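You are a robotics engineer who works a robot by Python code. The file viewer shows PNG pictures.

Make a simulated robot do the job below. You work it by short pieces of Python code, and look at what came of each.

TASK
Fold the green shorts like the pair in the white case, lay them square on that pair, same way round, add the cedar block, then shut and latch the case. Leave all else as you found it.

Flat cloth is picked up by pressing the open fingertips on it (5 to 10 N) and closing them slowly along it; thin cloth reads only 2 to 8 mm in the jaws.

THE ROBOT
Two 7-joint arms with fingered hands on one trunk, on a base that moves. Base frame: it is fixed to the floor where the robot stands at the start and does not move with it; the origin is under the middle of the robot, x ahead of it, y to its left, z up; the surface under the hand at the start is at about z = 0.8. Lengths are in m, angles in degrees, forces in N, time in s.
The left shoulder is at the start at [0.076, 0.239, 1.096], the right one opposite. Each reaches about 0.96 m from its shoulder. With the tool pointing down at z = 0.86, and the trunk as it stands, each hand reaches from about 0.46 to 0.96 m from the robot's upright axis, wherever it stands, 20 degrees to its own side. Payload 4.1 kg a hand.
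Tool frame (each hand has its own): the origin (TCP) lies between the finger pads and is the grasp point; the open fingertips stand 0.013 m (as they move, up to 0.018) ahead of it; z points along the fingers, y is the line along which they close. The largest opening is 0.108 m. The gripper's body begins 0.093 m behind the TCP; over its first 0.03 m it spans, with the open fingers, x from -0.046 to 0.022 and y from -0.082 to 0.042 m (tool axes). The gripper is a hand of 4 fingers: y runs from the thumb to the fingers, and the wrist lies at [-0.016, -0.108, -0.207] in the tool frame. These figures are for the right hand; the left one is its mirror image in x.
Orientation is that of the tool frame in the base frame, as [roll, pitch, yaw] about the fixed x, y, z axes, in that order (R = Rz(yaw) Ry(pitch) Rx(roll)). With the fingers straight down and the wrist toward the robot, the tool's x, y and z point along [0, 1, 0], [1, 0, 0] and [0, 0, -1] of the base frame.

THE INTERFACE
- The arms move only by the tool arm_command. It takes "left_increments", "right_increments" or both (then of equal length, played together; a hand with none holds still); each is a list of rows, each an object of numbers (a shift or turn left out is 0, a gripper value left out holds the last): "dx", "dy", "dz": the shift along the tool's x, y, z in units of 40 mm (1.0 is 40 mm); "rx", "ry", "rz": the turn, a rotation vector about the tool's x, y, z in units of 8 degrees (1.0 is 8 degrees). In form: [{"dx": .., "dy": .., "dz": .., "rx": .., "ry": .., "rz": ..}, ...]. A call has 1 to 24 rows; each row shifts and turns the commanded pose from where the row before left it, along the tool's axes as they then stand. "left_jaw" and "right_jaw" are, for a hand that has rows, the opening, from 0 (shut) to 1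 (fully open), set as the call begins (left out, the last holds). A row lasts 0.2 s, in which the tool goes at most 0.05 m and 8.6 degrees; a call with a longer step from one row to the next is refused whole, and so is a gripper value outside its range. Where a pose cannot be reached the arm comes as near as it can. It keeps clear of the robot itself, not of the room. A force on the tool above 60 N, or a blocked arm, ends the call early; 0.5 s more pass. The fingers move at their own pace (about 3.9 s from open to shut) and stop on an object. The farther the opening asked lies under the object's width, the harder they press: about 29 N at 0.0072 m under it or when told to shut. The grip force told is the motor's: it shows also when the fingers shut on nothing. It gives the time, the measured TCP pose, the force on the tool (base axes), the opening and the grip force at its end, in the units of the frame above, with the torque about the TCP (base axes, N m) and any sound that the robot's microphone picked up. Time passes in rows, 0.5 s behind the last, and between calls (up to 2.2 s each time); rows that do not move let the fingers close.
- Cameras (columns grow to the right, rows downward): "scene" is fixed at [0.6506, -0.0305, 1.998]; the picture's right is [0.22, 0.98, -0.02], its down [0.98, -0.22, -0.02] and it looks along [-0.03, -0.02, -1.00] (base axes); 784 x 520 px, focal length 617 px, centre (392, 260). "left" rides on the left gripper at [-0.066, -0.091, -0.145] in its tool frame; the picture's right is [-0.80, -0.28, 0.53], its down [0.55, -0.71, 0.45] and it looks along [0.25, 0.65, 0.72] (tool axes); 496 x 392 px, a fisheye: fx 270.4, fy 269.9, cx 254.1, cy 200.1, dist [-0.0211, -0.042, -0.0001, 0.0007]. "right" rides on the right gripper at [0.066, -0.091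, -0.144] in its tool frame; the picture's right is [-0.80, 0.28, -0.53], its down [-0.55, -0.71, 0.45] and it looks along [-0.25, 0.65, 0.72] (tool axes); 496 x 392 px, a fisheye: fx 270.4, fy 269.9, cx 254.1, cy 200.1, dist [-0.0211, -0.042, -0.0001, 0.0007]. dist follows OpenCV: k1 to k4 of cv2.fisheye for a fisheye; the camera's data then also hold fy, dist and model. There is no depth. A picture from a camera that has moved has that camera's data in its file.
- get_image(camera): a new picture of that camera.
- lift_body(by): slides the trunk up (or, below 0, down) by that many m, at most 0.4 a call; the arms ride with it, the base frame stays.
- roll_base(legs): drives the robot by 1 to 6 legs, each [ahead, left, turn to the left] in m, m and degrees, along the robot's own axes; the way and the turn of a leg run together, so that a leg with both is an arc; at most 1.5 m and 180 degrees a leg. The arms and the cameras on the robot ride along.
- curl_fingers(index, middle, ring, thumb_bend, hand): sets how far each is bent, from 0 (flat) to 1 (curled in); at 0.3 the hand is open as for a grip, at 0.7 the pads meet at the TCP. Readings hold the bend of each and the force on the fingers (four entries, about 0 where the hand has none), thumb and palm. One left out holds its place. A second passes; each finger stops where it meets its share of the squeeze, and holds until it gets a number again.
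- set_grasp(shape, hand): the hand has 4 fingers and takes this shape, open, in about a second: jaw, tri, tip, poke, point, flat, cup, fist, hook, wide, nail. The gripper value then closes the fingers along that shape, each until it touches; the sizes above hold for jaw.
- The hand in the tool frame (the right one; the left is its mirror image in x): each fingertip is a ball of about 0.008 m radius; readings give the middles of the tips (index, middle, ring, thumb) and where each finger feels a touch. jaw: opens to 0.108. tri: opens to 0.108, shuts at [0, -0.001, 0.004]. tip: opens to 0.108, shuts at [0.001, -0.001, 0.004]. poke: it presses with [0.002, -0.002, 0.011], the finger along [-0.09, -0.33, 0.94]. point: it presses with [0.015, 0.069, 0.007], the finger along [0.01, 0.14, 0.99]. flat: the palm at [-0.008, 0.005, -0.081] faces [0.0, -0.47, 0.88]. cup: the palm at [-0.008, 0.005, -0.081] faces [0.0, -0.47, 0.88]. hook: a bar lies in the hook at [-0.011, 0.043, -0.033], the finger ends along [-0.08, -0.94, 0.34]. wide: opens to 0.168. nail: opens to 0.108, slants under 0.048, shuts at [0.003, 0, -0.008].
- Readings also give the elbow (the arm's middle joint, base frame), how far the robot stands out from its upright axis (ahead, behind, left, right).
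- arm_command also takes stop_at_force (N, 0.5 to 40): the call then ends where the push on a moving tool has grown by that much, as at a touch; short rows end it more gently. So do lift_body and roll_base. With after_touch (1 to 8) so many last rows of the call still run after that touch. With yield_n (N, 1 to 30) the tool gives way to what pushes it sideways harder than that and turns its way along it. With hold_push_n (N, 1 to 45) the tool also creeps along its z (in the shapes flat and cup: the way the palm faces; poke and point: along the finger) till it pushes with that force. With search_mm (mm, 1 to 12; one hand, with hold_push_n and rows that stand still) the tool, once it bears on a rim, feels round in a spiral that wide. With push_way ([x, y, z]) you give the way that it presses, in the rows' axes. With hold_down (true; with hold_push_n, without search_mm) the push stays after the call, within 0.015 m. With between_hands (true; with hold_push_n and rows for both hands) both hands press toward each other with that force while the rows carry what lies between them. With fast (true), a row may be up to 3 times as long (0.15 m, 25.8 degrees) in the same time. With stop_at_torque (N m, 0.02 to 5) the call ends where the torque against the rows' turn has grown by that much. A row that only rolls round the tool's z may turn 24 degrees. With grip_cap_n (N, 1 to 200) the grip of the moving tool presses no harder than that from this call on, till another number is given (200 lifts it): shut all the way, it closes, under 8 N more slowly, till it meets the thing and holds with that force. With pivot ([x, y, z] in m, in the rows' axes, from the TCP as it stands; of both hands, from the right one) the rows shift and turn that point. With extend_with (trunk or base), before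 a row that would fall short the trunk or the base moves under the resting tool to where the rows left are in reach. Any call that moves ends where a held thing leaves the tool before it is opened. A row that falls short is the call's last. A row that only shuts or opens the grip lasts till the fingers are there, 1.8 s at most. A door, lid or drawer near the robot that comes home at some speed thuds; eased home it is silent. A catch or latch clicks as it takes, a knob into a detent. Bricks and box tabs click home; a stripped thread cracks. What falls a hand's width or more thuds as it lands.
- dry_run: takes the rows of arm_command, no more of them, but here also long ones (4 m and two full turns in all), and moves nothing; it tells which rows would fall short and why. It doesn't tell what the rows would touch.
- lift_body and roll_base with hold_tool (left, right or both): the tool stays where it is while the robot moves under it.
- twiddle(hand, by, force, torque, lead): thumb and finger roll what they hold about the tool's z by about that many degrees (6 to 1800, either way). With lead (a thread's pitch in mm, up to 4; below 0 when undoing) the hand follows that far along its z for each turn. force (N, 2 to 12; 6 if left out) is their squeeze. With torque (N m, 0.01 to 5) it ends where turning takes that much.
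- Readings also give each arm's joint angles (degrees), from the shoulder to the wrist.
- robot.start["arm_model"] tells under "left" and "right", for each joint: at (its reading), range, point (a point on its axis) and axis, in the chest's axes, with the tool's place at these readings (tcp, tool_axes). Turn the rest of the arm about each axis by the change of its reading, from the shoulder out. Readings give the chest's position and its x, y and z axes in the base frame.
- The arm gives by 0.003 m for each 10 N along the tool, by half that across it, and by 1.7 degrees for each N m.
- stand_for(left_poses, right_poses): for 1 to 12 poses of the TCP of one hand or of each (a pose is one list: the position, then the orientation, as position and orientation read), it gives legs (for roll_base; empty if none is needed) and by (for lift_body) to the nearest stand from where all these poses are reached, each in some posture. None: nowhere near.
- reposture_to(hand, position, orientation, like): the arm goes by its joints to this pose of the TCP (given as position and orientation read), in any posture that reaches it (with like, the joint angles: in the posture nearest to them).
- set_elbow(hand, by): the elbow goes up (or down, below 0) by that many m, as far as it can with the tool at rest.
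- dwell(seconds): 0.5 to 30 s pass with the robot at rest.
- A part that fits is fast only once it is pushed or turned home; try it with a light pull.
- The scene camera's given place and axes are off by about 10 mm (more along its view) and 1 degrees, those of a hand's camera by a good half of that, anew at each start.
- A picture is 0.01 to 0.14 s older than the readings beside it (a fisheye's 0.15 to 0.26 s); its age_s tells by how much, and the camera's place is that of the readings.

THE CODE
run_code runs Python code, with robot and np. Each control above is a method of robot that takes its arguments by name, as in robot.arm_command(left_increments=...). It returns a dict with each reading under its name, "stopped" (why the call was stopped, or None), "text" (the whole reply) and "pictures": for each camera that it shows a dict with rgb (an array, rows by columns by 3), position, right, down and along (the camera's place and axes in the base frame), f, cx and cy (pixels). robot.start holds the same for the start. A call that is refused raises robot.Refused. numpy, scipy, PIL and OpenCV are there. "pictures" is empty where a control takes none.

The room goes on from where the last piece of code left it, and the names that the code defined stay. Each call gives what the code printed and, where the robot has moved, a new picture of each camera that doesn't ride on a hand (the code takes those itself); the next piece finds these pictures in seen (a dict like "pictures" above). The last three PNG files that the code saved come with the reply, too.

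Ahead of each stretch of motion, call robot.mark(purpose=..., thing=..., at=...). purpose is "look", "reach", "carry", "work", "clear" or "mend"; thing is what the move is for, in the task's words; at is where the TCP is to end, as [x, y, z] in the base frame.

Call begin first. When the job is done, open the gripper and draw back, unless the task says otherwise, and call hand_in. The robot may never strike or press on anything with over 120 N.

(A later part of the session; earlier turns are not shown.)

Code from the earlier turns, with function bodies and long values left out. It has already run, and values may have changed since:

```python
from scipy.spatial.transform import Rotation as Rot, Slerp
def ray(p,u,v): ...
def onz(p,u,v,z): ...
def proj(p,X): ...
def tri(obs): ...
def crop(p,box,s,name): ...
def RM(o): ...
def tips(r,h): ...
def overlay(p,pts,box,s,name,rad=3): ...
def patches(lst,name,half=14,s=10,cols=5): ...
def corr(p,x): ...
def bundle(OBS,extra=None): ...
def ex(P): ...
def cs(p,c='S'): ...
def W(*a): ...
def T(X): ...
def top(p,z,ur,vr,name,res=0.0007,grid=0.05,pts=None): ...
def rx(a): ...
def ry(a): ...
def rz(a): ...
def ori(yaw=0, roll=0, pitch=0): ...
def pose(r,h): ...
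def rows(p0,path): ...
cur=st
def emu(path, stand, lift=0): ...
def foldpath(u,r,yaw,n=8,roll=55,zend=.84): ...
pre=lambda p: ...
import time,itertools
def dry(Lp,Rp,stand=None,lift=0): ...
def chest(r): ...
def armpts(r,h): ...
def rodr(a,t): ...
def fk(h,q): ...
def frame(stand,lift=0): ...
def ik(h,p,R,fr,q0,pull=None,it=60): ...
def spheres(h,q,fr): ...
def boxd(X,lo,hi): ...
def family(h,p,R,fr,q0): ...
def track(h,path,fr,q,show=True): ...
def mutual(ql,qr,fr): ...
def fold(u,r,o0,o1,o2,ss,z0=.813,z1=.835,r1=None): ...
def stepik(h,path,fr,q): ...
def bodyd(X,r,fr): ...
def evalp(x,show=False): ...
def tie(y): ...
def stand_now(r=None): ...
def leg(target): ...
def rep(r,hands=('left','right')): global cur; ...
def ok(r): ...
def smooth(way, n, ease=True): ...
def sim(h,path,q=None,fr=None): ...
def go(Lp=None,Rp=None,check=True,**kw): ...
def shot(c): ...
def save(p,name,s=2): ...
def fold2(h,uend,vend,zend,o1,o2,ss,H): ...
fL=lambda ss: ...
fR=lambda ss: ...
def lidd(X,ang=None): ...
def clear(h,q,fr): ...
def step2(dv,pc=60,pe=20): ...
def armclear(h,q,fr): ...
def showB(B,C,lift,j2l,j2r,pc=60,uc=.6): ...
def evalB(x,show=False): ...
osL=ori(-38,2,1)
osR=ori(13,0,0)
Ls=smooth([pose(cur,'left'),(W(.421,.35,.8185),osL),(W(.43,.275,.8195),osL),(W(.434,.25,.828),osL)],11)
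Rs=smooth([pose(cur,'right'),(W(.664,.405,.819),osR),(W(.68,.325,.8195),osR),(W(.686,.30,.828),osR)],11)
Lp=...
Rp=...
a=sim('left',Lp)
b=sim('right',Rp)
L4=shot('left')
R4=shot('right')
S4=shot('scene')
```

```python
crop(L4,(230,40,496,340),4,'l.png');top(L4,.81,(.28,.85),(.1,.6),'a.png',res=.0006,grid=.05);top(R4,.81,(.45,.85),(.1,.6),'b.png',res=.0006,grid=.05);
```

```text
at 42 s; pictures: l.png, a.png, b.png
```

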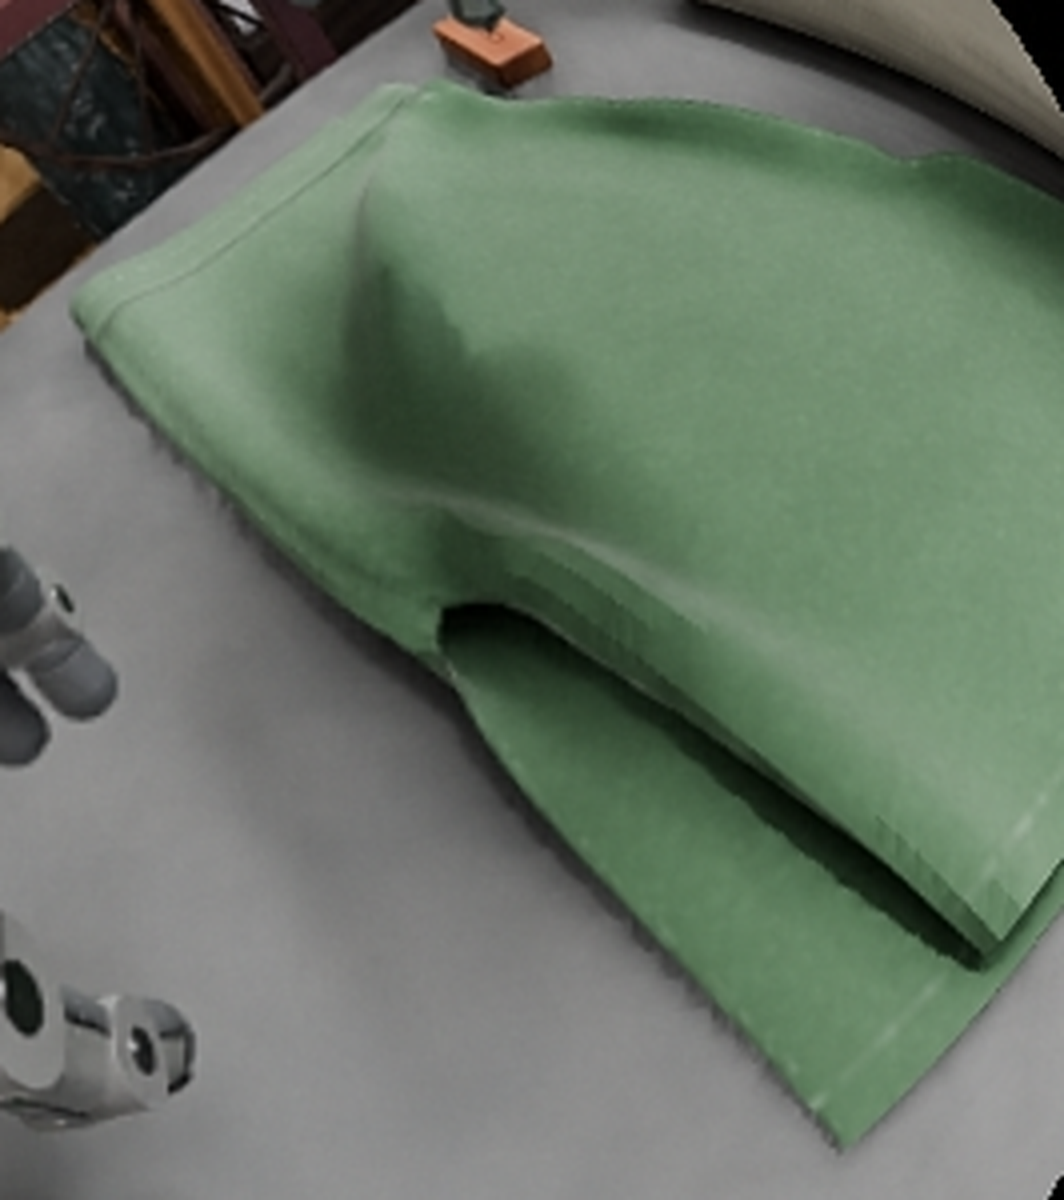

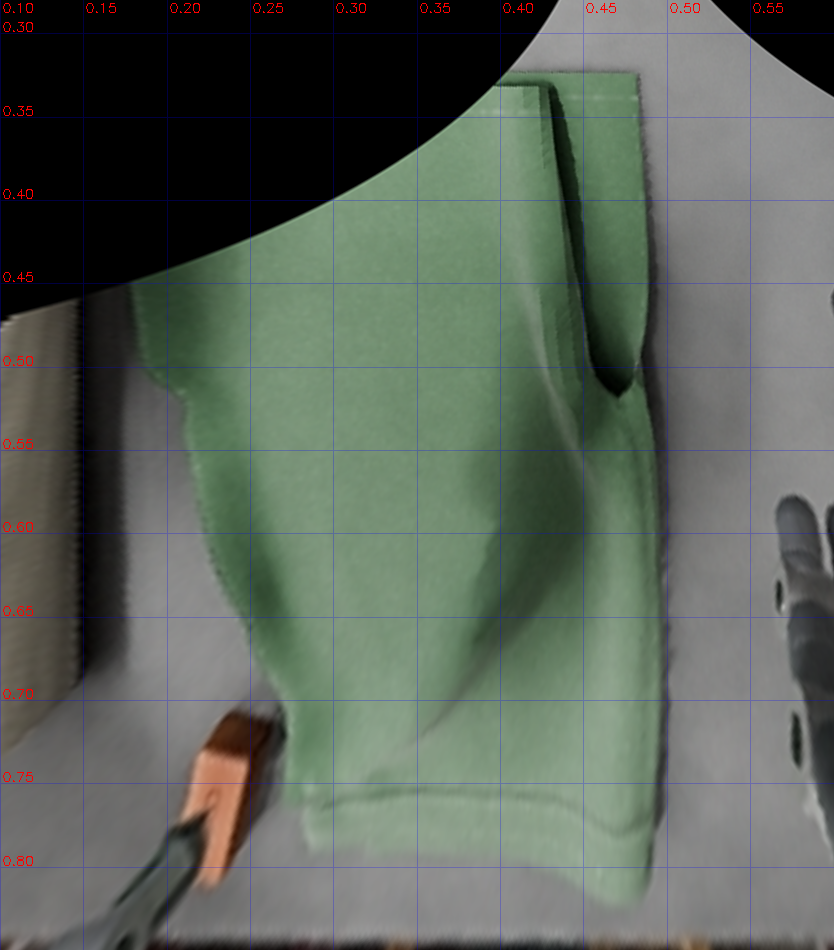

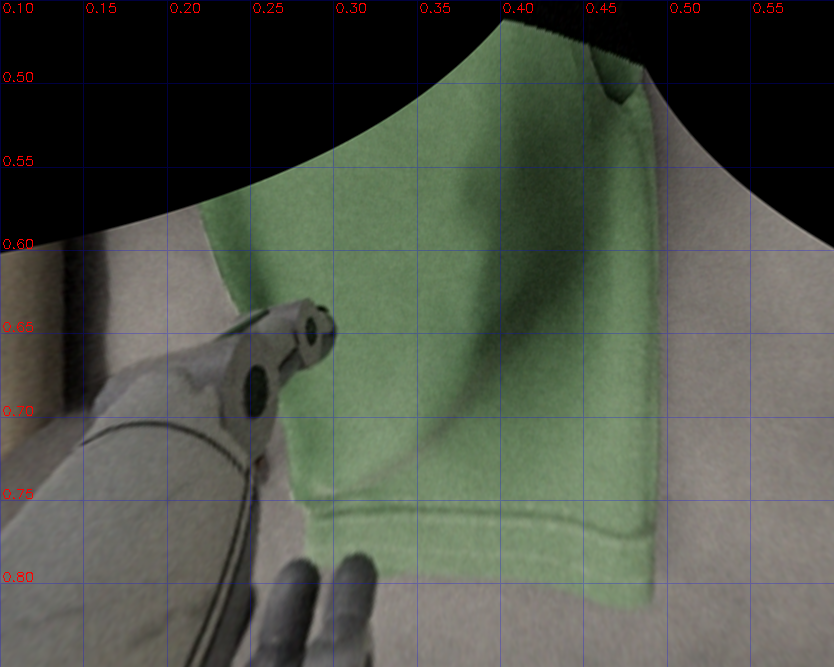

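```python
B_=(-.165,.33,-13);LB=.07
def simhold(ql,qr,pl,pr,s0,s1,l0,l1,n=8):
    for s in np.linspace(0,1,n):
        f=frame(np.array(s0)+(np.array(s1)-s0)*s,l0+(l1-l0)*min(1,s*7))
        ql,e=ik('left',*pl,f,ql);qr,e2=ik('right',*pr,f,qr)
        print(ql.round(),spheres('left',ql,f)[0][4].round(2),'wall',clear('left',ql,f)['wall'],'tab',armclear('left',ql,f),'|',qr.round(),spheres('right',qr,f)[0][4].round(2),'stand',clear('right',qr,f)['stand'],round(e+e2,3),mutual(ql,qr,f))
    return ql,qr
fam=family('left',*pose(cur,'left'),chest(cur),cur['left_joint angles'])
for q,e in fam[::2]: print(q.round(),spheres('left',q,chest(cur))[0][4].round(2))
for ze in (1.0,.95):
    q=min(fam,key=lambda a:abs(spheres('left',a[0],chest(cur))[0][4][2]-ze)+abs(a[0][1]-5)*.001)[0]
    print(ze);simhold(q,cur['right_joint angles'],pose(cur,'left'),pose(cur,'right'),stand_now(),B_,.112,LB)
```

```text
[ 36. -23. -26.  93.  14. -92. -16.] [0.06 0.47 0.93]
[ 36. -23. -26.  93.  14. -92. -16.] [0.06 0.47 0.93]
[ 36. -23. -26.  93.  14. -92. -16.] [0.06 0.47 0.93]
[ 40. -12. -35.  96.  24. -87.  -3.] [0.04 0.54 0.93]
[ 48.   0. -47.  98.  35. -79.  11.] [0.01 0.62 0.96]
[ 59.  11. -61. 100.  43. -67.  25.] [0.   0.68 1.02]
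[ 71.  18. -75. 101.  47. -54.  38.] [0.   0.73 1.1 ]
[ 83.  21. -91. 101.  48. -41.  52.] [0.02 0.74 1.18]
[  95.   21. -105.  100.   43.  -28.   68.] [0.04 0.73 1.25]
[ 103.   19. -116.   98.   32.  -19.   87.] [0.05 0.71 1.3 ]
[ 108.   17. -123.   95.   17.  -12.  107.] [0.07 0.69 1.32]
[ 110.   15. -127.   92.   -1.   -8.  128.] [0.07 0.68 1.33]
[ 112.   14. -128.   88.  -19.   -4.  148.] [0.08 0.67 1.34]
[ 112.   14. -127.   84.  -38.   -1.  168.] [0.08 0.67 1.34]
[ 112.   14. -127.   83.  -43.    0.  172.] [0.08 0.67 1.34]
1.0
[ 53.   6. -54.  99.  39. -73.  18.] [0.01 0.65 0.99] wall 0.115 tab 0.21 | [  20.   90.  -28.  125. -139.   87.  -82.] [ 0.56 -0.    1.21] stand 0.042 0.0 0.14
[ 53.  13. -48. 107.  38. -81.  25.] [0.03 0.69 0.95] wall 0.076 tab 0.18 | [  35.   78.  -29.  120. -139.   94.  -96.] [ 0.52 -0.02  1.12] stand 0.04 0.0 0.14
[ 48.  20. -45. 113.  35. -84.  29.] [0.05 0.72 0.94] wall 0.049 tab 0.17 | [  45.   65.  -34.  112. -143.   95. -106.] [ 0.49 -0.02  1.09] stand 0.045 0.0 0.14
[ 43.  26. -40. 119.  33. -87.  33.] [0.07 0.74 0.93] wall 0.027 tab 0.15 | [  53.   54.  -39.  104. -146.   92. -113.] [ 0.45 -0.01  1.07] stand 0.047 0.0 0.14
[ 37.  33. -35. 124.  32. -90.  37.] [0.09 0.76 0.93] wall 0.007 tab 0.14 | [  60.   42.  -42.   93. -148.   87. -120.] [ 0.4  -0.    1.07] stand 0.042 0.0 0.14
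[ 31.  40. -28. 129.  31. -91.  41.] [0.1  0.78 0.93] wall -0.009 tab 0.13 | [  66.   30.  -45.   81. -149.   81. -126.] [0.35 0.02 1.07] stand 0.04 0.0 0.14
[ 22.  46. -20. 133.  31. -92.  44.] [0.12 0.8  0.93] wall -0.023 tab 0.12 | [  72.   17.  -46.   66. -148.   73. -134.] [0.3  0.04 1.08] stand 0.039 0.0 0.14
[ 12.  52. -10. 137.  31. -92.  47.] [0.12 0.81 0.94] wall -0.035 tab 0.12 | [  79.    3.  -46.   46. -147.   63. -143.] [0.25 0.09 1.1 ] stand 0.049 0.0 0.14
0.95
[ 44.  -6. -42.  97.  30. -83.   4.] [0.02 0.58 0.94] wall 0.182 tab 0.18 | [  20.   90.  -28.  125. -139.   87.  -82.] [ 0.56 -0.    1.21] stand 0.042 0.0 0.14
[ 44.  -1. -35. 105.  28. -92.  10.] [0.05 0.61 0.9 ] wall 0.151 tab 0.14 | [  35.   78.  -29.  120. -139.   94.  -96.] [ 0.52 -0.02  1.12] stand 0.04 0.0 0.14
[ 40.   4. -31. 111.  25. -95.  13.] [0.07 0.63 0.89] wall 0.131 tab 0.13 | [  45.   65.  -34.  112. -143.   95. -106.] [ 0.49 -0.02  1.09] stand 0.045 0.0 0.14
[ 36.   9. -26. 117.  23. -98.  16.] [0.08 0.64 0.88] wall 0.115 tab 0.12 | [  53.   54.  -39.  104. -146.   92. -113.] [ 0.45 -0.01  1.07] stand 0.047 0.0 0.14
[  32.   14.  -20.  122.   21. -101.   18.] [0.1  0.66 0.87] wall 0.103 tab 0.1 | [  60.   42.  -42.   93. -148.   87. -120.] [ 0.4  -0.    1.07] stand 0.042 0.0 0.14
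[  27.   19.  -14.  127.   20. -104.   20.] [0.11 0.67 0.86] wall 0.093 tab 0.09 | [  66.   30.  -45.   81. -149.   81. -126.] [0.35 0.02 1.07] stand 0.04 0.0 0.14
[  21.   23.   -6.  132.   20. -106.   22.] [0.12 0.67 0.85] wall 0.086 tab 0.08 | [  72.   17.  -46.   66. -148.   73. -134.] [0.3  0.04 1.08] stand 0.039 0.0 0.14
[  15.   27.    3.  135.   20. -107.   23.] [0.13 0.68 0.85] wall 0.082 tab 0.07 | [  79.    3.  -46.   46. -147.   63. -143.] [0.25 0.09 1.1 ] stand 0.049 0.0 0.14
at 42 s; pictures: none, as the robot has not moved
```

```python
robot.mark(purpose='reach',thing='green shorts (cross-fold line)',at=W(.524,.43,.818).tolist())
r=robot.set_elbow(hand='left',by=-.235);rep(r)
if not r['stopped'] and 'leant' not in r['text']:
    simhold(cur['left_joint angles'],cur['right_joint angles'],pose(cur,'left'),pose(cur,'right'),stand_now(),B_,.112,.112,5)
```

```text
t 43.2 stopped: None stand [-0.044  0.211 56.85 ] chest z 1.2078
left [0.4399 0.5598 0.9197] q [45.6, -3.1, -43.9, 98.0, 31.9, -82.0, 7.2] elbow [0.02 0.59 0.95] F [ 1.4  0.4 -2.5] gap 0.0585 grip 0.0 [0.0, 0.0, 0.0, 0.0, 0.1, 0.1] {'wall': 0.169, 'table': 0.154, 'case': 0.386, 'lid': 0.48, 'stand': 0.383}
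right [0.6299 0.3402 0.9299] q [20.4, 90.5, -27.8, 125.7, -138.7, 87.6, -81.4] elbow [ 0.55 -0.    1.22] F [-1.1 -0.2 -0.5] gap 0.0584 grip 0.0 [0.0, 0.0, 0.0, 0.0, 0.0, 0.1] {'wall': 0.438, 'table': 0.165, 'case': 0.182, 'lid': 0.151, 'stand': 0.04}
  > stops so far: 1
[ 46.  -3. -44.  97.  32. -82.   7.] [0.02 0.59 0.95] wall 0.167 tab 0.18 | [  20.   90.  -28.  125. -139.   87.  -82.] [ 0.56 -0.    1.21] stand 0.042 0.0 0.14
[ 39.   7. -37. 108.  26. -87.  14.] [0.04 0.64 0.92] wall 0.122 tab 0.16 | [  39.   67.  -34.  114. -147.   92. -102.] [ 0.49 -0.02  1.11] stand 0.022 0.0 0.14
[ 31.  16. -29. 118.  22. -92.  20.] [0.06 0.67 0.91] wall 0.088 tab 0.14 | [  53.   46.  -42.   98. -151.   87. -115.] [ 0.42 -0.01  1.09] stand 0.024 0.0 0.14
[ 21.  25. -17. 127.  20. -95.  25.] [0.08 0.7  0.89] wall 0.062 tab 0.13 | [  64.   26.  -47.   76. -152.   76. -127.] [0.33 0.02 1.09] stand 0.024 0.0 0.14
[  9.  32.  -3. 133.  21. -96.  29.] [0.09 0.72 0.89] wall 0.043 tab 0.12 | [  76.    2.  -47.   44. -149.   59. -143.] [0.24 0.09 1.13] stand 0.045 0.0 0.14
at 43 s; pictures: scene
```

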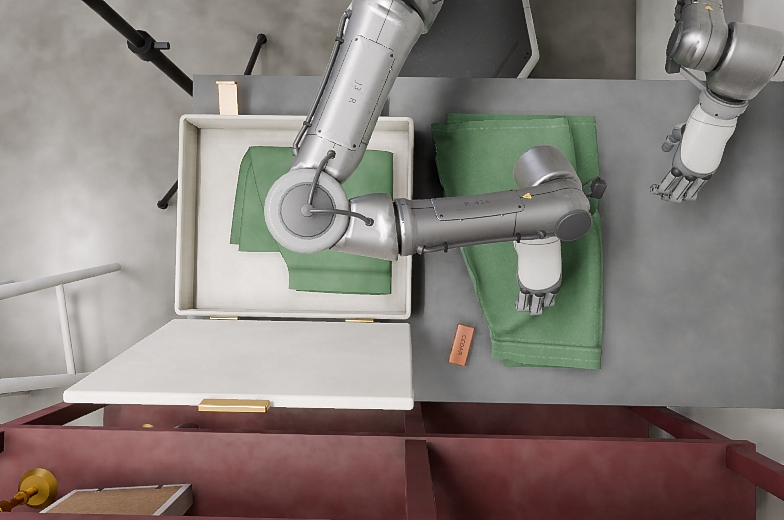

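```python
B_=(-.165,.305,-12)
s0=np.array(stand_now());mid=s0+(np.array(B_)-s0)*.6
r=robot.roll_base(legs=[leg(mid)],hold_tool='both');rep(r)
if not r['stopped'] and 'leant' not in r['text']:
    simhold(cur['left_joint angles'],cur['right_joint angles'],pose(cur,'left'),pose(cur,'right'),stand_now(),B_,.112,.112,4)
```

```text
t 49.8 stopped: None stand [-0.117  0.27  15.65 ] chest z 1.2073
left [0.4399 0.5591 0.9201] q [27.4, 19.4, -22.6, 121.7, 21.8, -93.5, 19.7] elbow [0.07 0.67 0.9 ] F [ 2.1  1.  -2.4] gap 0.0585 grip 0.0 [0.1, 0.0, 0.0, 0.0, 0.0, 0.0] {'wall': 0.092, 'table': 0.135, 'case': 0.387, 'lid': 0.482, 'stand': 0.481}
right [0.6291 0.3388 0.9297] q [59.1, 38.1, -45.3, 89.7, -151.3, 83.7, -118.5] elbow [ 0.39 -0.    1.09] F [-0.2  1.   0. ] gap 0.0585 grip 0.1 [0.0, 0.0, 0.1, 0.0, 0.0, 0.0] {'wall': 0.437, 'table': 0.165, 'case': 0.129, 'lid': 0.178, 'stand': 0.013}
  > stops so far: 1
[ 27.  19. -23. 121.  22. -93.  20.] [0.07 0.67 0.9 ] wall 0.091 tab 0.13 | [  59.   38.  -45.   89. -151.   83. -119.] [ 0.39 -0.    1.09] stand 0.015 0.0 0.14
[ 22.  24. -16. 125.  22. -95.  22.] [0.08 0.68 0.89] wall 0.081 tab 0.13 | [  65.   27.  -48.   77. -152.   77. -125.] [0.35 0.02 1.09] stand 0.012 0.0 0.14
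[ 16.  28.  -8. 129.  22. -96.  23.] [0.08 0.69 0.89] wall 0.072 tab 0.12 | [  70.   14.  -49.   62. -151.   70. -132.] [0.3  0.04 1.11] stand 0.015 0.0 0.14
[  9.  31.   1. 132.  23. -96.  25.] [0.09 0.7  0.89] wall 0.066 tab 0.12 | [  77.    0.  -47.   42. -150.   60. -141.] [0.25 0.09 1.13] stand 0.02 0.0 0.14
at 50 s; pictures: scene
```

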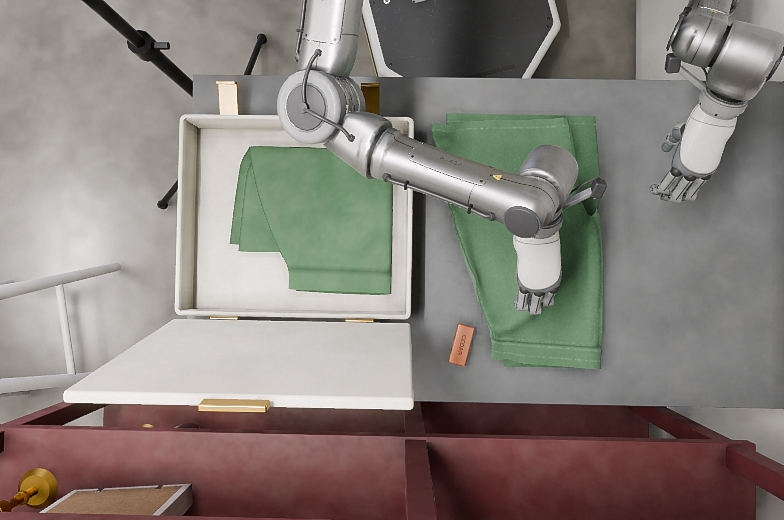

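```python
r=robot.roll_base(legs=[leg(B_)],hold_tool='both');rep(r)
fr=chest(cur)
opL=ori(-8,-4,0);opR=ori(8,4,0)
print('wrist v',T(W(.524,.43,.82)+opL@np.array([.016,-.108,-.207])),T(W(.524,.25,.82)+opR@np.array([-.016,-.108,-.207])))
```

```text
t 54.5 stopped: None stand [ -0.165   0.305 -12.05 ] chest z 1.2075
left [0.4388 0.5612 0.9196] q [8.6, 31.1, 1.1, 133.2, 22.4, -96.3, 24.4] elbow [0.08 0.7  0.89] F [ 1.9  0.3 -2.2] gap 0.0585 grip 0.1 [0.1, 0.0, 0.1, 0.1, 0.0, 0.0] {'wall': 0.065, 'table': 0.123, 'case': 0.39, 'lid': 0.485, 'stand': 0.486}
right [0.629  0.3417 0.9298] q [78.0, 0.9, -48.4, 43.1, -148.7, 59.8, -139.8] elbow [0.25 0.09 1.13] F [-0.7  0.8 -1.1] gap 0.0585 grip 0.0 [0.1, 0.0, 0.0, 0.0, 0.0, 0.0] {'wall': 0.433, 'table': 0.165, 'case': 0.186, 'lid': 0.182, 'stand': 0.024}
  > stops so far: 1
wrist v [0.4193 0.4752 1.0243] [0.4193 0.2048 1.0243]
at 54 s; pictures: scene
```

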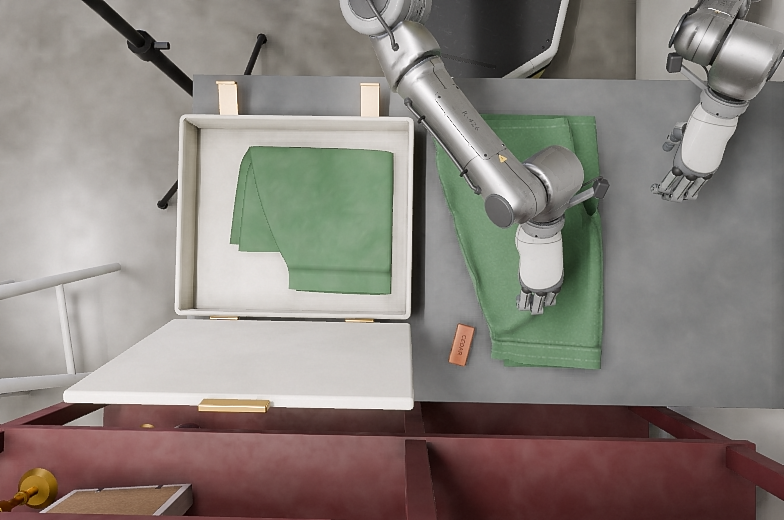

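```python
fr=chest(cur)
hovR=(W(.524,.25,.90),opR);hovL=(W(.524,.43,.90),opL)
def carry(h,pc=58):
    dv=0 if h=='right' else .18;sg=1 if h=='right' else -1;o=lambda p:ori(8*sg,4*sg,p)
    return [(W(.524,.25+dv,.82),o(0)),(W(.55,.25+dv,1.0),o(pc/2)),(W(.6,.23+dv,1.18),o(pc)),(W(.63,.03+dv,1.18),o(pc)),(W(.65,-.14+dv,1.16),o(pc)),(W(.62,-.14+dv,1.08),o(pc-5)),(W(.5,-.14+dv,.95),o(35)),(W(.41,-.14+dv,.86),o(15))]
for j3 in (-30,-15):
    qh,e=ik('right',*hovR,fr,[45,-5,j3,80,0,-80,30],pull=lambda q:np.array([0,0,j3-q[2],0,0,0,0]));print('hover',qh.round(),round(e,4))
    track('right',carry('right'),fr,qh)
q0=np.array(cur['right_joint angles'])
for s in np.linspace(0,1,9):
    q=q0+(qh-q0)*s;x_,Q_,_,_=fk('right',q);print(T(fr[0]+fr[1]@x_).round(3),T(fr[1]@Q_[:,2]).round(2),clear('right',q,fr),mutual(cur['left_joint angles'],q,fr))
track('left',[hovL]+carry('left'),fr,cur['left_joint angles']);
```

```text
hover [ 45.  -5. -30.  85.   9. -85.  29.] 0.0
r [0.524 0.25  0.82 ] [ 40.  -5. -33.  78.   6. -75.  29.] 0.0 [0.12 0.08 0.92] {'wall': 0.54, 'table': 0.051, 'case': 0.056, 'lid': 0.165, 'stand': 0.025}
r [0.55 0.25 1.  ] [ 40.  -3. -33.  97.  -8. -67.  33.] 0.0 [0.12 0.07 0.92] {'wall': 0.544, 'table': 0.121, 'case': 0.085, 'lid': 0.198, 'stand': 0.025}
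r [0.6  0.23 1.18] [ 47.  -3. -26.  94. -21. -47.  40.] 0.0 [0.16 0.07 0.96] {'wall': 0.561, 'table': 0.128, 'case': 0.09, 'lid': 0.197, 'stand': 0.024}
r [0.63 0.03 1.18] [ 46.  19. -19.  95.   4. -37.  33.] 0.0 [ 0.14 -0.08  0.98] {'wall': 0.741, 'table': 0.148, 'case': 0.133, 'lid': 0.157, 'stand': 0.008}
r [ 0.65 -0.14  1.16] [ 47.  38. -21.  82.  29. -19.  26.] 0.0 [ 0.11 -0.19  1.04] {'wall': 0.741, 'table': 0.208, 'case': 0.169, 'lid': 0.134, 'stand': -0.016}
r [ 0.62 -0.14  1.08] [ 40.  39. -22.  86.  28. -20.  26.] 0.0 [ 0.07 -0.19  1.  ] {'wall': 0.741, 'table': 0.184, 'case': 0.135, 'lid': 0.145, 'stand': -0.007}
r [ 0.5  -0.14  0.95] [ 24.  48. -25. 103.  30. -31.  29.] 0.0 [-0.03 -0.24  0.98] {'wall': 0.741, 'table': 0.174, 'case': 0.086, 'lid': 0.225, 'stand': 0.0}
r [ 0.41 -0.14  0.86] [ 20.  57. -32. 110.  38. -43.  30.] 0.0 [-0.08 -0.27  1.01] {'wall': 0.741, 'table': 0.091, 'case': 0.003, 'lid': 0.275, 'stand': -0.002}
hover [ 42. -17. -15.  82.  -5. -86.  14.] 0.0
r [0.524 0.25  0.82 ] [ 38. -11. -25.  77.   1. -75.  21.] 0.0 [0.11 0.11 0.92] {'wall': 0.54, 'table': 0.051, 'case': 0.056, 'lid': 0.165, 'stand': 0.025}
r [0.55 0.25 1.  ] [ 38.  -8. -27.  96. -10. -67.  26.] 0.0 [0.11 0.1  0.92] {'wall': 0.544, 'table': 0.121, 'case': 0.101, 'lid': 0.198, 'stand': 0.025}
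r [0.6  0.23 1.18] [ 46.  -8. -21.  94. -21. -46.  32.] 0.0 [0.15 0.1  0.96] {'wall': 0.561, 'table': 0.127, 'case': 0.091, 'lid': 0.197, 'stand': 0.024}
r [0.63 0.03 1.18] [ 46.  15. -14.  95.   6. -39.  25.] 0.0 [ 0.15 -0.05  0.97] {'wall': 0.741, 'table': 0.139, 'case': 0.117, 'lid': 0.157, 'stand': 0.008}
r [ 0.65 -0.14  1.16] [ 47.  35. -16.  83.  34. -23.  16.] 0.0 [ 0.11 -0.17  1.03] {'wall': 0.741, 'table': 0.195, 'case': 0.166, 'lid': 0.134, 'stand': -0.011}
r [ 0.62 -0.14  1.08] [ 39.  35. -17.  87.  33. -23.  16.] 0.0 [ 0.08 -0.18  0.99] {'wall': 0.741, 'table': 0.177, 'case': 0.136, 'lid': 0.145, 'stand': -0.002}
r [ 0.5  -0.14  0.95] [ 23.  42. -19. 104.  34. -36.  20.] 0.0 [-0.03 -0.21  0.96] {'wall': 0.741, 'table': 0.17, 'case': 0.086, 'lid': 0.225, 'stand': 0.007}
r [ 0.41 -0.14  0.86] [ 17.  50. -23. 110.  40. -49.  22.] 0.0 [-0.08 -0.24  0.97] {'wall': 0.741, 'table': 0.091, 'case': 0.003, 'lid': 0.275, 'stand': 0.007}
[0.626 0.341 0.933] [ 0.14  0.   -0.99] {'wall': 0.433, 'table': 0.165, 'case': 0.186, 'lid': 0.182, 'stand': 0.024} 0.139
[0.587 0.488 1.001] [ 0.07  0.7  -0.71] {'wall': 0.388, 'table': 0.204, 'case': 0.169, 'lid': 0.253, 'stand': 0.024} 0.135
[0.563 0.545 1.131] [ 0.06  1.   -0.03] {'wall': 0.343, 'table': 0.21, 'case': 0.147, 'lid': 0.275, 'stand': 0.023} 0.126
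[0.573 0.498 1.249] [0.22 0.73 0.64] {'wall': 0.36, 'table': 0.187, 'case': 0.13, 'lid': 0.292, 'stand': 0.023} 0.152
[0.611 0.385 1.29 ] [0.52 0.1  0.85] {'wall': 0.423, 'table': 0.169, 'case': 0.118, 'lid': 0.265, 'stand': 0.023} 0.169
[0.645 0.27  1.235] [ 0.75 -0.47  0.47] {'wall': 0.501, 'table': 0.154, 'case': 0.112, 'lid': 0.214, 'stand': 0.024} 0.171
[0.647 0.205 1.114] [ 0.73 -0.64 -0.23] {'wall': 0.513, 'table': 0.143, 'case': 0.1, 'lid': 0.157, 'stand': 0.024} 0.175
[0.603 0.205 0.987] [ 0.44 -0.39 -0.81] {'wall': 0.529, 'table': 0.134, 'case': 0.097, 'lid': 0.144, 'stand': 0.024} 0.184
[0.524 0.25  0.9  ] [-0.    0.07 -1.  ] {'wall': 0.54, 'table': 0.127, 'case': 0.089, 'lid': 0.176, 'stand': 0.024} 0.197
l [0.524 0.43  0.9  ] [ 26.  23. -13. 113.  17. -95.  32.] 0.0 [0.18 0.61 0.9 ] {'wall': 0.153, 'table': 0.067, 'case': 0.276, 'lid': 0.326, 'stand': 0.421}
l [0.524 0.43  0.82 ] [ 20.  22. -15. 106.  13. -83.  31.] 0.0 [0.14 0.61 0.88] {'wall': 0.153, 'table': 0.051, 'case': 0.242, 'lid': 0.32, 'stand': 0.447}
l [0.55 0.43 1.  ] [ 22.  23. -13. 122.  -0. -76.  34.] 0.0 [0.16 0.62 0.89] {'wall': 0.146, 'table': 0.073, 'case': 0.3, 'lid': 0.344, 'stand': 0.411}
l [0.6  0.41 1.18] [ 32.  21. -10. 118. -15. -59.  38.] 0.0 [0.21 0.58 0.92] {'wall': 0.181, 'table': 0.068, 'case': 0.335, 'lid': 0.335, 'stand': 0.376}
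l [0.63 0.21 1.18] [ 46.   2. -20.  94. -38. -56.  48.] 0.0 [0.24 0.43 0.96] {'wall': 0.277, 'table': 0.096, 'case': 0.195, 'lid': 0.18, 'stand': 0.199}
l [0.65 0.04 1.16] [ 60.  -9. -24.  60. -56. -51.  72.] 0.0 [0.24 0.33 1.02] {'wall': 0.279, 'table': 0.163, 'case': 0.134, 'lid': 0.134, 'stand': 0.085}
l [0.62 0.04 1.08] [ 52.  -9. -29.  64. -55. -54.  73.] 0.0 [0.22 0.34 0.98] {'wall': 0.278, 'table': 0.126, 'case': 0.093, 'lid': 0.145, 'stand': 0.1}
l [0.5  0.04 0.95] [ 37. -11. -41.  79. -44. -70.  65.] 0.0 [0.15 0.36 0.92] {'wall': 0.276, 'table': 0.088, 'case': 0.079, 'lid': 0.225, 'stand': 0.136}
l [0.41 0.04 0.86] [ 32. -11. -48.  85. -28. -84.  63.] 0.0 [0.12 0.37 0.9 ] {'wall': 0.275, 'table': 0.084, 'case': 0.003, 'lid': 0.275, 'stand': 0.156}
at 54 s; pictures: none, as the robot has not moved
```

```python
def devi(q0,q1):
    a=fk('right',q0)[0];b=fk('right',q1)[0];d=0;zm=9
    for s in np.linspace(0,1,15):
        x_=fk('right',q0+(q1-q0)*s)[0];t=np.clip((x_-a)@(b-a)/((b-a)@(b-a)),0,1);d=max(d,np.linalg.norm(x_-a-t*(b-a)));zm=min(zm,x_[2]-min(a[2],b[2]))
    return d,zm
out=[]
for u,v,z,p,j3 in itertools.product([.52,.58,.64],[.25,.33],[.92,1.0,1.08,1.16],[0,25,50,70],[-25,-50]):
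    q1,e=ik('right',W(u,v,z),ori(8,4,p),fr,[45,-5,j3,80,0,-60,30],pull=lambda q:np.array([0,0,j3-q[2],0,0,0,0]),it=30)
    if e<1e-3 and q1[5]<-10: out.append((round(devi(q0,q1)[0],3),u,v,z,p,j3,q1.round()))
out.sort(key=lambda a:a[0])
for o in out[:12]: print(o)
for o in [o for o in out if o[3]<=1.0][:5]: print(o)
```

```text
(np.float64(0.117), 0.58, 0.33, 0.92, 70, -50, array([  37.,   -2.,  -45.,   57., -106.,  -38.,  133.]))
(np.float64(0.129), 0.52, 0.33, 0.92, 70, -50, array([  26.,   -1.,  -45.,   70., -106.,  -36.,  124.]))
(np.float64(0.13), 0.64, 0.33, 1.0, 70, -50, array([ 47.,  -3., -42.,  52., -98., -34., 128.]))
(np.float64(0.15), 0.58, 0.33, 1.0, 70, -50, array([ 36.,  -3., -40.,  68., -94., -32., 114.]))
(np.float64(0.15), 0.64, 0.25, 0.92, 50, -50, array([ 40.,   1., -39.,  62., -56., -24.,  88.]))
(np.float64(0.157), 0.64, 0.33, 1.08, 70, -50, array([ 49.,  -4., -39.,  61., -81., -32., 108.]))
(np.float64(0.165), 0.52, 0.33, 1.0, 70, -50, array([ 26.,  -4., -41.,  80., -92., -31., 103.]))
(np.float64(0.166), 0.64, 0.33, 0.92, 50, -50, array([ 45.,  -5., -44.,  53., -62., -29.,  96.]))
(np.float64(0.176), 0.58, 0.25, 0.92, 50, -50, array([ 32.,   3., -41.,  77., -49., -30.,  75.]))
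(np.float64(0.179), 0.58, 0.33, 1.08, 70, -50, array([ 40.,  -5., -40.,  76., -75., -33.,  93.]))
(np.float64(0.179), 0.64, 0.33, 1.16, 70, -50, array([ 56.,  -2., -41.,  68., -61., -37.,  92.]))
(np.float64(0.184), 0.64, 0.33, 0.92, 50, -25, array([ 39., -17., -20.,  52., -78., -16.,  85.]))
(np.float64(0.117), 0.58, 0.33, 0.92, 70, -50, array([  37.,   -2.,  -45.,   57., -106.,  -38.,  133.]))
(np.float64(0.129), 0.52, 0.33, 0.92, 70, -50, array([  26.,   -1.,  -45.,   70., -106.,  -36.,  124.]))
(np.float64(0.13), 0.64, 0.33, 1.0, 70, -50, array([ 47.,  -3., -42.,  52., -98., -34., 128.]))
(np.float64(0.15), 0.58, 0.33, 1.0, 70, -50, array([ 36.,  -3., -40.,  68., -94., -32., 114.]))
(np.float64(0.15), 0.64, 0.25, 0.92, 50, -50, array([ 40.,   1., -39.,  62., -56., -24.,  88.]))
at 54 s; pictures: none, as the robot has not moved
```

```python
for u,v,z,p,j3 in [(.60,.28,.94,50,-42),(.60,.28,.96,52,-38),(.62,.27,.95,48,-36)]:
    tgt=(W(u,v,z),ori(8,4,p));q1,e=ik('right',*tgt,fr,[35,0,j3,70,-50,-30,75],pull=lambda q:np.array([0,0,j3-q[2],0,0,0,0]))
    w={};mu=9
    for s in np.linspace(0,1,15):
        q=q0+(q1-q0)*s;mu=min(mu,mutual(cur['left_joint angles'],q,fr))
        for k,v_ in clear('right',q,fr).items(): w[k]=min(w.get(k,9),v_)
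    print(q1.round(),np.round(devi(q0,q1),3),w,mu)
    sim('right',smooth([tgt,hovR,(W(.524,.25,.82),opR)],14),q=q1)
```

```text
[ 37.   0. -42.  73. -48. -32.  76.] [ 0.193 -0.   ] {'wall': 0.383, 'table': 0.06, 'case': 0.031, 'lid': 0.175, 'stand': 0.023} 0.102
sim right end q [ 46.   6. -48.  81.  17. -72.  43.] elbow [0.15 0.01 0.95] err 0.0 {'wall': 0.516, 'table': 0.051, 'case': 0.042, 'lid': 0.165, 'stand': 0.024}
[ 35.  -3. -38.  74. -49. -30.  72.] [0.205 0.   ] {'wall': 0.376, 'table': 0.064, 'case': 0.042, 'lid': 0.179, 'stand': 0.023} 0.094
sim right end q [ 44.   4. -45.  81.  15. -73.  40.] elbow [0.14 0.03 0.94] err 0.0001 {'wall': 0.516, 'table': 0.051, 'case': 0.047, 'lid': 0.165, 'stand': 0.024}
[ 38.  -3. -36.  71. -41. -30.  65.] [0.212 0.   ] {'wall': 0.377, 'table': 0.07, 'case': 0.037, 'lid': 0.153, 'stand': 0.023} 0.103
sim right end q [ 43.   3. -43.  80.  14. -73.  39.] elbow [0.14 0.03 0.94] err 0.0 {'wall': 0.525, 'table': 0.051, 'case': 0.043, 'lid': 0.158, 'stand': 0.024}
at 54 s; pictures: none, as the robot has not moved
```

```python
def eul(R): return Rot.from_matrix(R).as_euler('xyz',degrees=True).tolist()
tgt=(W(.60,.295,.945),ori(8,4,53));q1,e=ik('right',*tgt,fr,[35,0,-42,70,-50,-30,75],pull=lambda q:np.array([0,0,-42-q[2],0,0,0,0]));print(q1.round(),devi(q0,q1),clear('right',q1,fr))
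robot.mark(purpose='reach',thing='green shorts (cross-fold line)',at=W(.524,.25,.818).tolist())
try:
    rep(robot.reposture_to(hand='right',position=tgt[0].tolist(),orientation=eul(tgt[1]),like=q1.tolist()))
except robot.Refused as e: print('refused',e)
```

```text
[ 37.  -1. -42.  70. -57. -31.  84.] (np.float64(0.18349585105060487), np.float64(-0.0015761842842159646)) {'wall': 0.497, 'table': 0.055, 'case': 0.039, 'lid': 0.186, 'stand': 0.025}
t 59.6 stopped: None stand [ -0.165   0.305 -12.05 ] chest z 1.2075
left [0.4388 0.5613 0.9196] q [8.6, 31.1, 1.1, 133.1, 22.4, -96.3, 24.4] elbow [0.08 0.7  0.89] F [ 1.4 -0.3 -1.4] gap 0.0585 grip 0.0 [0.0, 0.0, 0.0, 0.1, 0.0, 0.1] {'wall': 0.065, 'table': 0.124, 'case': 0.39, 'lid': 0.485, 'stand': 0.486}
right [0.5993 0.2959 0.9448] q [51.5, 12.6, -68.3, 73.4, -45.4, -47.3, 104.8] elbow [ 0.16 -0.02  0.98] F [ 0.4  1.6 -1.3] gap 0.0585 grip 0.1 [0.0, 0.0, 0.1, 0.0, 0.0, 0.2] {'wall': 0.497, 'table': 0.079, 'case': 0.019, 'lid': 0.19, 'stand': 0.02}
  > stops so far: 1
at 60 s; pictures: scene
```

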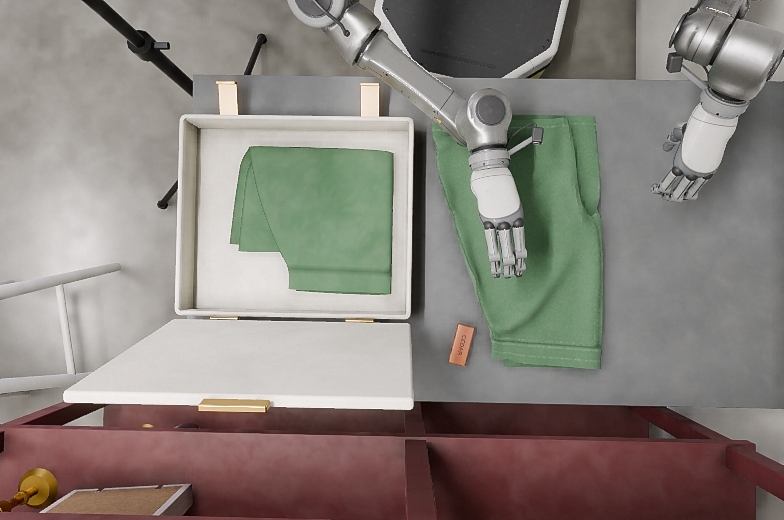

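```python
S5=shot('scene');top(S5,.81,(.28,.85),(.1,.6),'a.png',res=.0005,grid=.02,pts=[(.524,.25),(.524,.43)]);
fr=chest(cur)
qs=sim('right',smooth([pose(cur,'right'),hovR,(W(.524,.25,.82),opR)],14))
track('right',carry('right'),fr,qs[-1]);
```

```text
sim right end q [ 60.  19. -72.  84.  30. -62.  65.] elbow [ 0.19 -0.05  1.04] err 0.0 {'wall': 0.501, 'table': 0.051, 'case': 0.025, 'lid': 0.165, 'stand': -0.005}
r [0.524 0.25  0.82 ] [ 60.  19. -72.  84.  30. -62.  65.] 0.0 [ 0.19 -0.05  1.04] {'wall': 0.541, 'table': 0.051, 'case': 0.056, 'lid': 0.165, 'stand': 0.004}
r [0.55 0.25 1.  ] [ 61.  25. -67. 100.   4. -64.  78.] 0.0 [ 0.19 -0.09  1.06] {'wall': 0.544, 'table': 0.195, 'case': 0.138, 'lid': 0.197, 'stand': -0.007}
r [0.6  0.23 1.18] [ 65.  26. -59.  95. -21. -55.  86.] 0.0 [ 0.2  -0.09  1.09] {'wall': 0.561, 'table': 0.217, 'case': 0.172, 'lid': 0.197, 'stand': -0.011}
r [0.63 0.03 1.18] [ 58.  44. -51.  91. -18. -31.  89.] 0.0 [ 0.13 -0.2   1.1 ] {'wall': 0.741, 'table': 0.249, 'case': 0.187, 'lid': 0.157, 'stand': -0.033}
r [ 0.65 -0.14  1.16] [ 52.  48. -40.  71. -21.  -4.  90.] 0.0 [ 0.1  -0.23  1.09] {'wall': 0.741, 'table': 0.245, 'case': 0.17, 'lid': 0.133, 'stand': -0.032}
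r [ 0.62 -0.14  1.08] [ 45.  49. -40.  76. -22.  -5.  90.] 0.0 [ 0.07 -0.23  1.06] {'wall': 0.741, 'table': 0.204, 'case': 0.12, 'lid': 0.145, 'stand': -0.023}
r [ 0.5  -0.14  0.95] [ 39.  66. -58.  94. -16. -13.  97.] 0.0 [-0.02 -0.29  1.1 ] {'wall': 0.741, 'table': 0.152, 'case': 0.084, 'lid': 0.224, 'stand': -0.032}
r [ 0.41 -0.14  0.86] [ 52.  75. -86. 104.  -1. -17.  94.] 0.0 [-0.02 -0.31  1.17] {'wall': 0.741, 'table': 0.091, 'case': 0.003, 'lid': 0.275, 'stand': -0.053}
at 60 s; pictures: a.png
```

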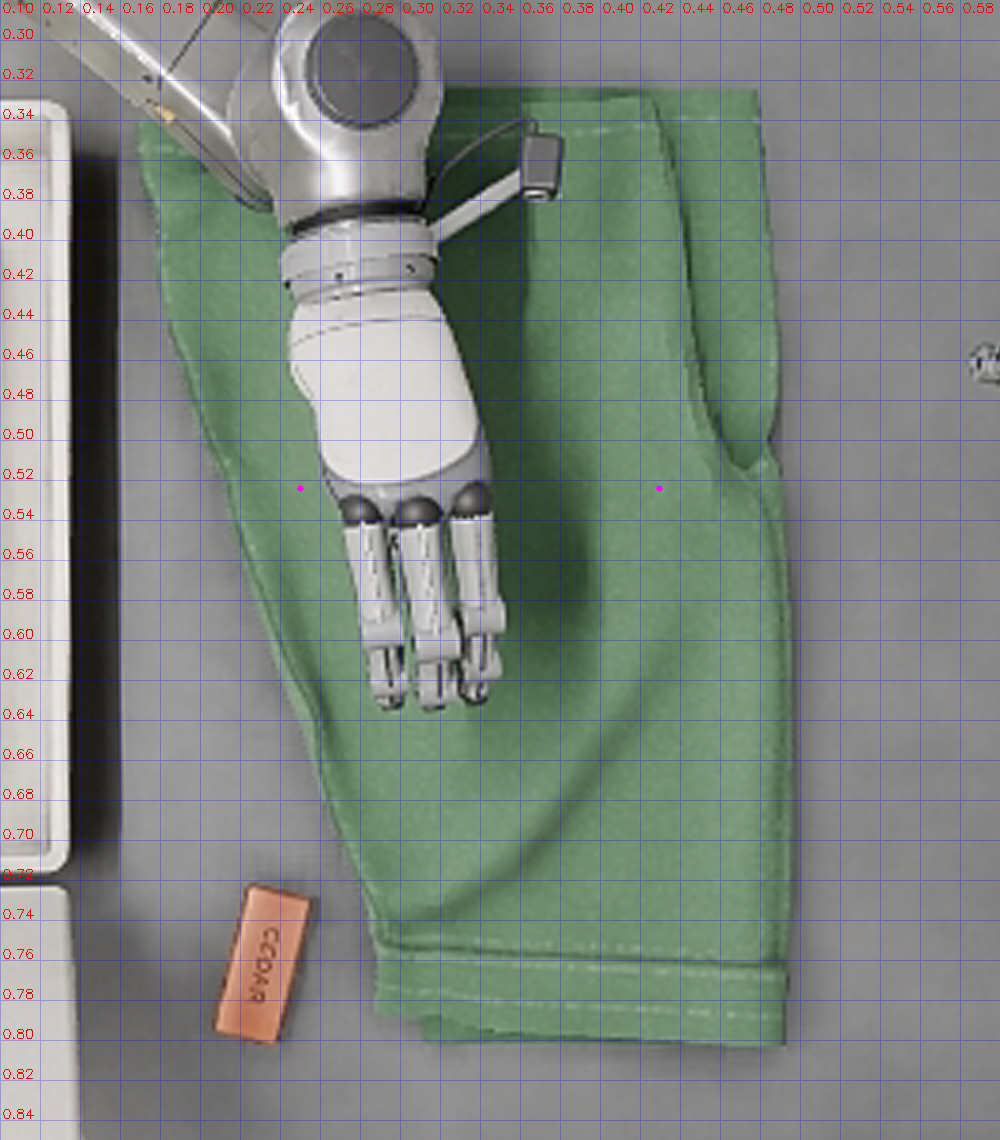

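```python
cR=W(.523,.258,.865);cL=W(.525,.428,.865)
Rp=smooth([pose(cur,'right'),(W(.555,.27,.925),ori(8,4,25)),(cR,opR)],13)
Lp=smooth([pose(cur,'left'),(W(.50,.475,.905),ori(-8,-3,2)),(cL,opL)],13)
a=sim('left',Lp);b=sim('right',Rp);print(min(mutual(x_,y_,chest(cur)) for x_,y_ in zip(a,b)))
r=go(Lp,Rp,left_jaw=.57,right_jaw=.57)
if r and not r['stopped'] and 'leant' not in r['text']:
    L5=shot('left');R5=shot('right');save(L5,'l.png');save(R5,'r.png')
    for q,e in family('right',*pose(cur,'right'),chest(cur),cur['right_joint angles'])[::2]: print(q.round(),spheres('right',q,chest(cur))[0][4].round(2),armclear('right',q,chest(cur)),mutual(cur['left_joint angles'],q,chest(cur)))
```

```text
sim left end q [ 23.  22. -13. 110.  14. -90.  30.] elbow [0.16 0.6  0.89] err 0.0002 {'wall': 0.069, 'table': 0.069, 'case': 0.257, 'lid': 0.32, 'stand': 0.428}
sim right end q [ 63.  20. -71.  88.  33. -66.  66.] elbow [ 0.2  -0.05  1.06] err 0.0 {'wall': 0.5, 'table': 0.084, 'case': 0.023, 'lid': 0.175, 'stand': -0.001}
0.041
t 63.4 stopped: None stand [ -0.165   0.305 -12.05 ] chest z 1.2074
left [0.5245 0.426  0.8649] q [22.9, 21.4, -13.2, 110.8, 13.8, -90.5, 30.7] elbow [0.16 0.6  0.89] F [ 0.3  0.5 -2.1] gap 0.0605 grip 0.0 [0.0, 0.1, 0.0, 0.0, 0.0, 0.1] {'wall': 0.161, 'table': 0.069, 'case': 0.255, 'lid': 0.321, 'stand': 0.425}
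right [0.5237 0.2576 0.8647] q [63.0, 20.3, -70.9, 89.2, 33.1, -66.8, 66.6] elbow [ 0.2  -0.06  1.06] F [-0.5  0.6 -0.5] gap 0.0608 grip 0.1 [0.0, 0.1, 0.0, 0.0, 0.0, 0.1] {'wall': 0.534, 'table': 0.098, 'case': 0.076, 'lid': 0.176, 'stand': -0.001}
  > left joints allow a turn about the tool's z of: [220.0, -30.0]
  > right joints allow a turn about the tool's z of: [50.0, -100.0]
  > stops so far: 1
[ 39. -23.  -9.  78. -11. -80.   9.] [0.11 0.19 0.94] 0.09 0.039
[ 39. -23.  -9.  78. -11. -80.   9.] [0.11 0.19 0.94] 0.09 0.039
[ 39. -23.  -9.  78. -11. -80.   9.] [0.11 0.19 0.94] 0.09 0.039
[ 39. -23.  -9.  78. -11. -80.   9.] [0.11 0.19 0.94] 0.09 0.039
[ 41. -11. -25.  80.   1. -81.  22.] [0.12 0.12 0.93] 0.05 0.039
[ 45.   1. -40.  83.  14. -79.  37.] [0.15 0.05 0.95] 0.04 0.039
[ 53.  12. -55.  86.  25. -74.  52.] [ 0.18 -0.02  0.99] 0.07 0.039
[ 63.  20. -71.  88.  33. -66.  66.] [ 0.2  -0.05  1.06] 0.11 0.039
[ 75.  24. -88.  90.  39. -56.  80.] [ 0.23 -0.06  1.13] 0.12 0.039
[  87.   25. -105.   90.   43.  -45.   94.] [ 0.24 -0.05  1.21] 0.11 0.039
[  98.   21. -121.   90.   42.  -34.  110.] [ 0.25 -0.01  1.27] 0.11 0.039
[ 106.   16. -135.   88.   35.  -24.  128.] [0.25 0.03 1.31] 0.11 0.039
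[ 111.   11. -145.   86.   23.  -16.  149.] [0.25 0.07 1.33] 0.11 0.039
at 63 s; pictures: scene, l.png, r.png
```

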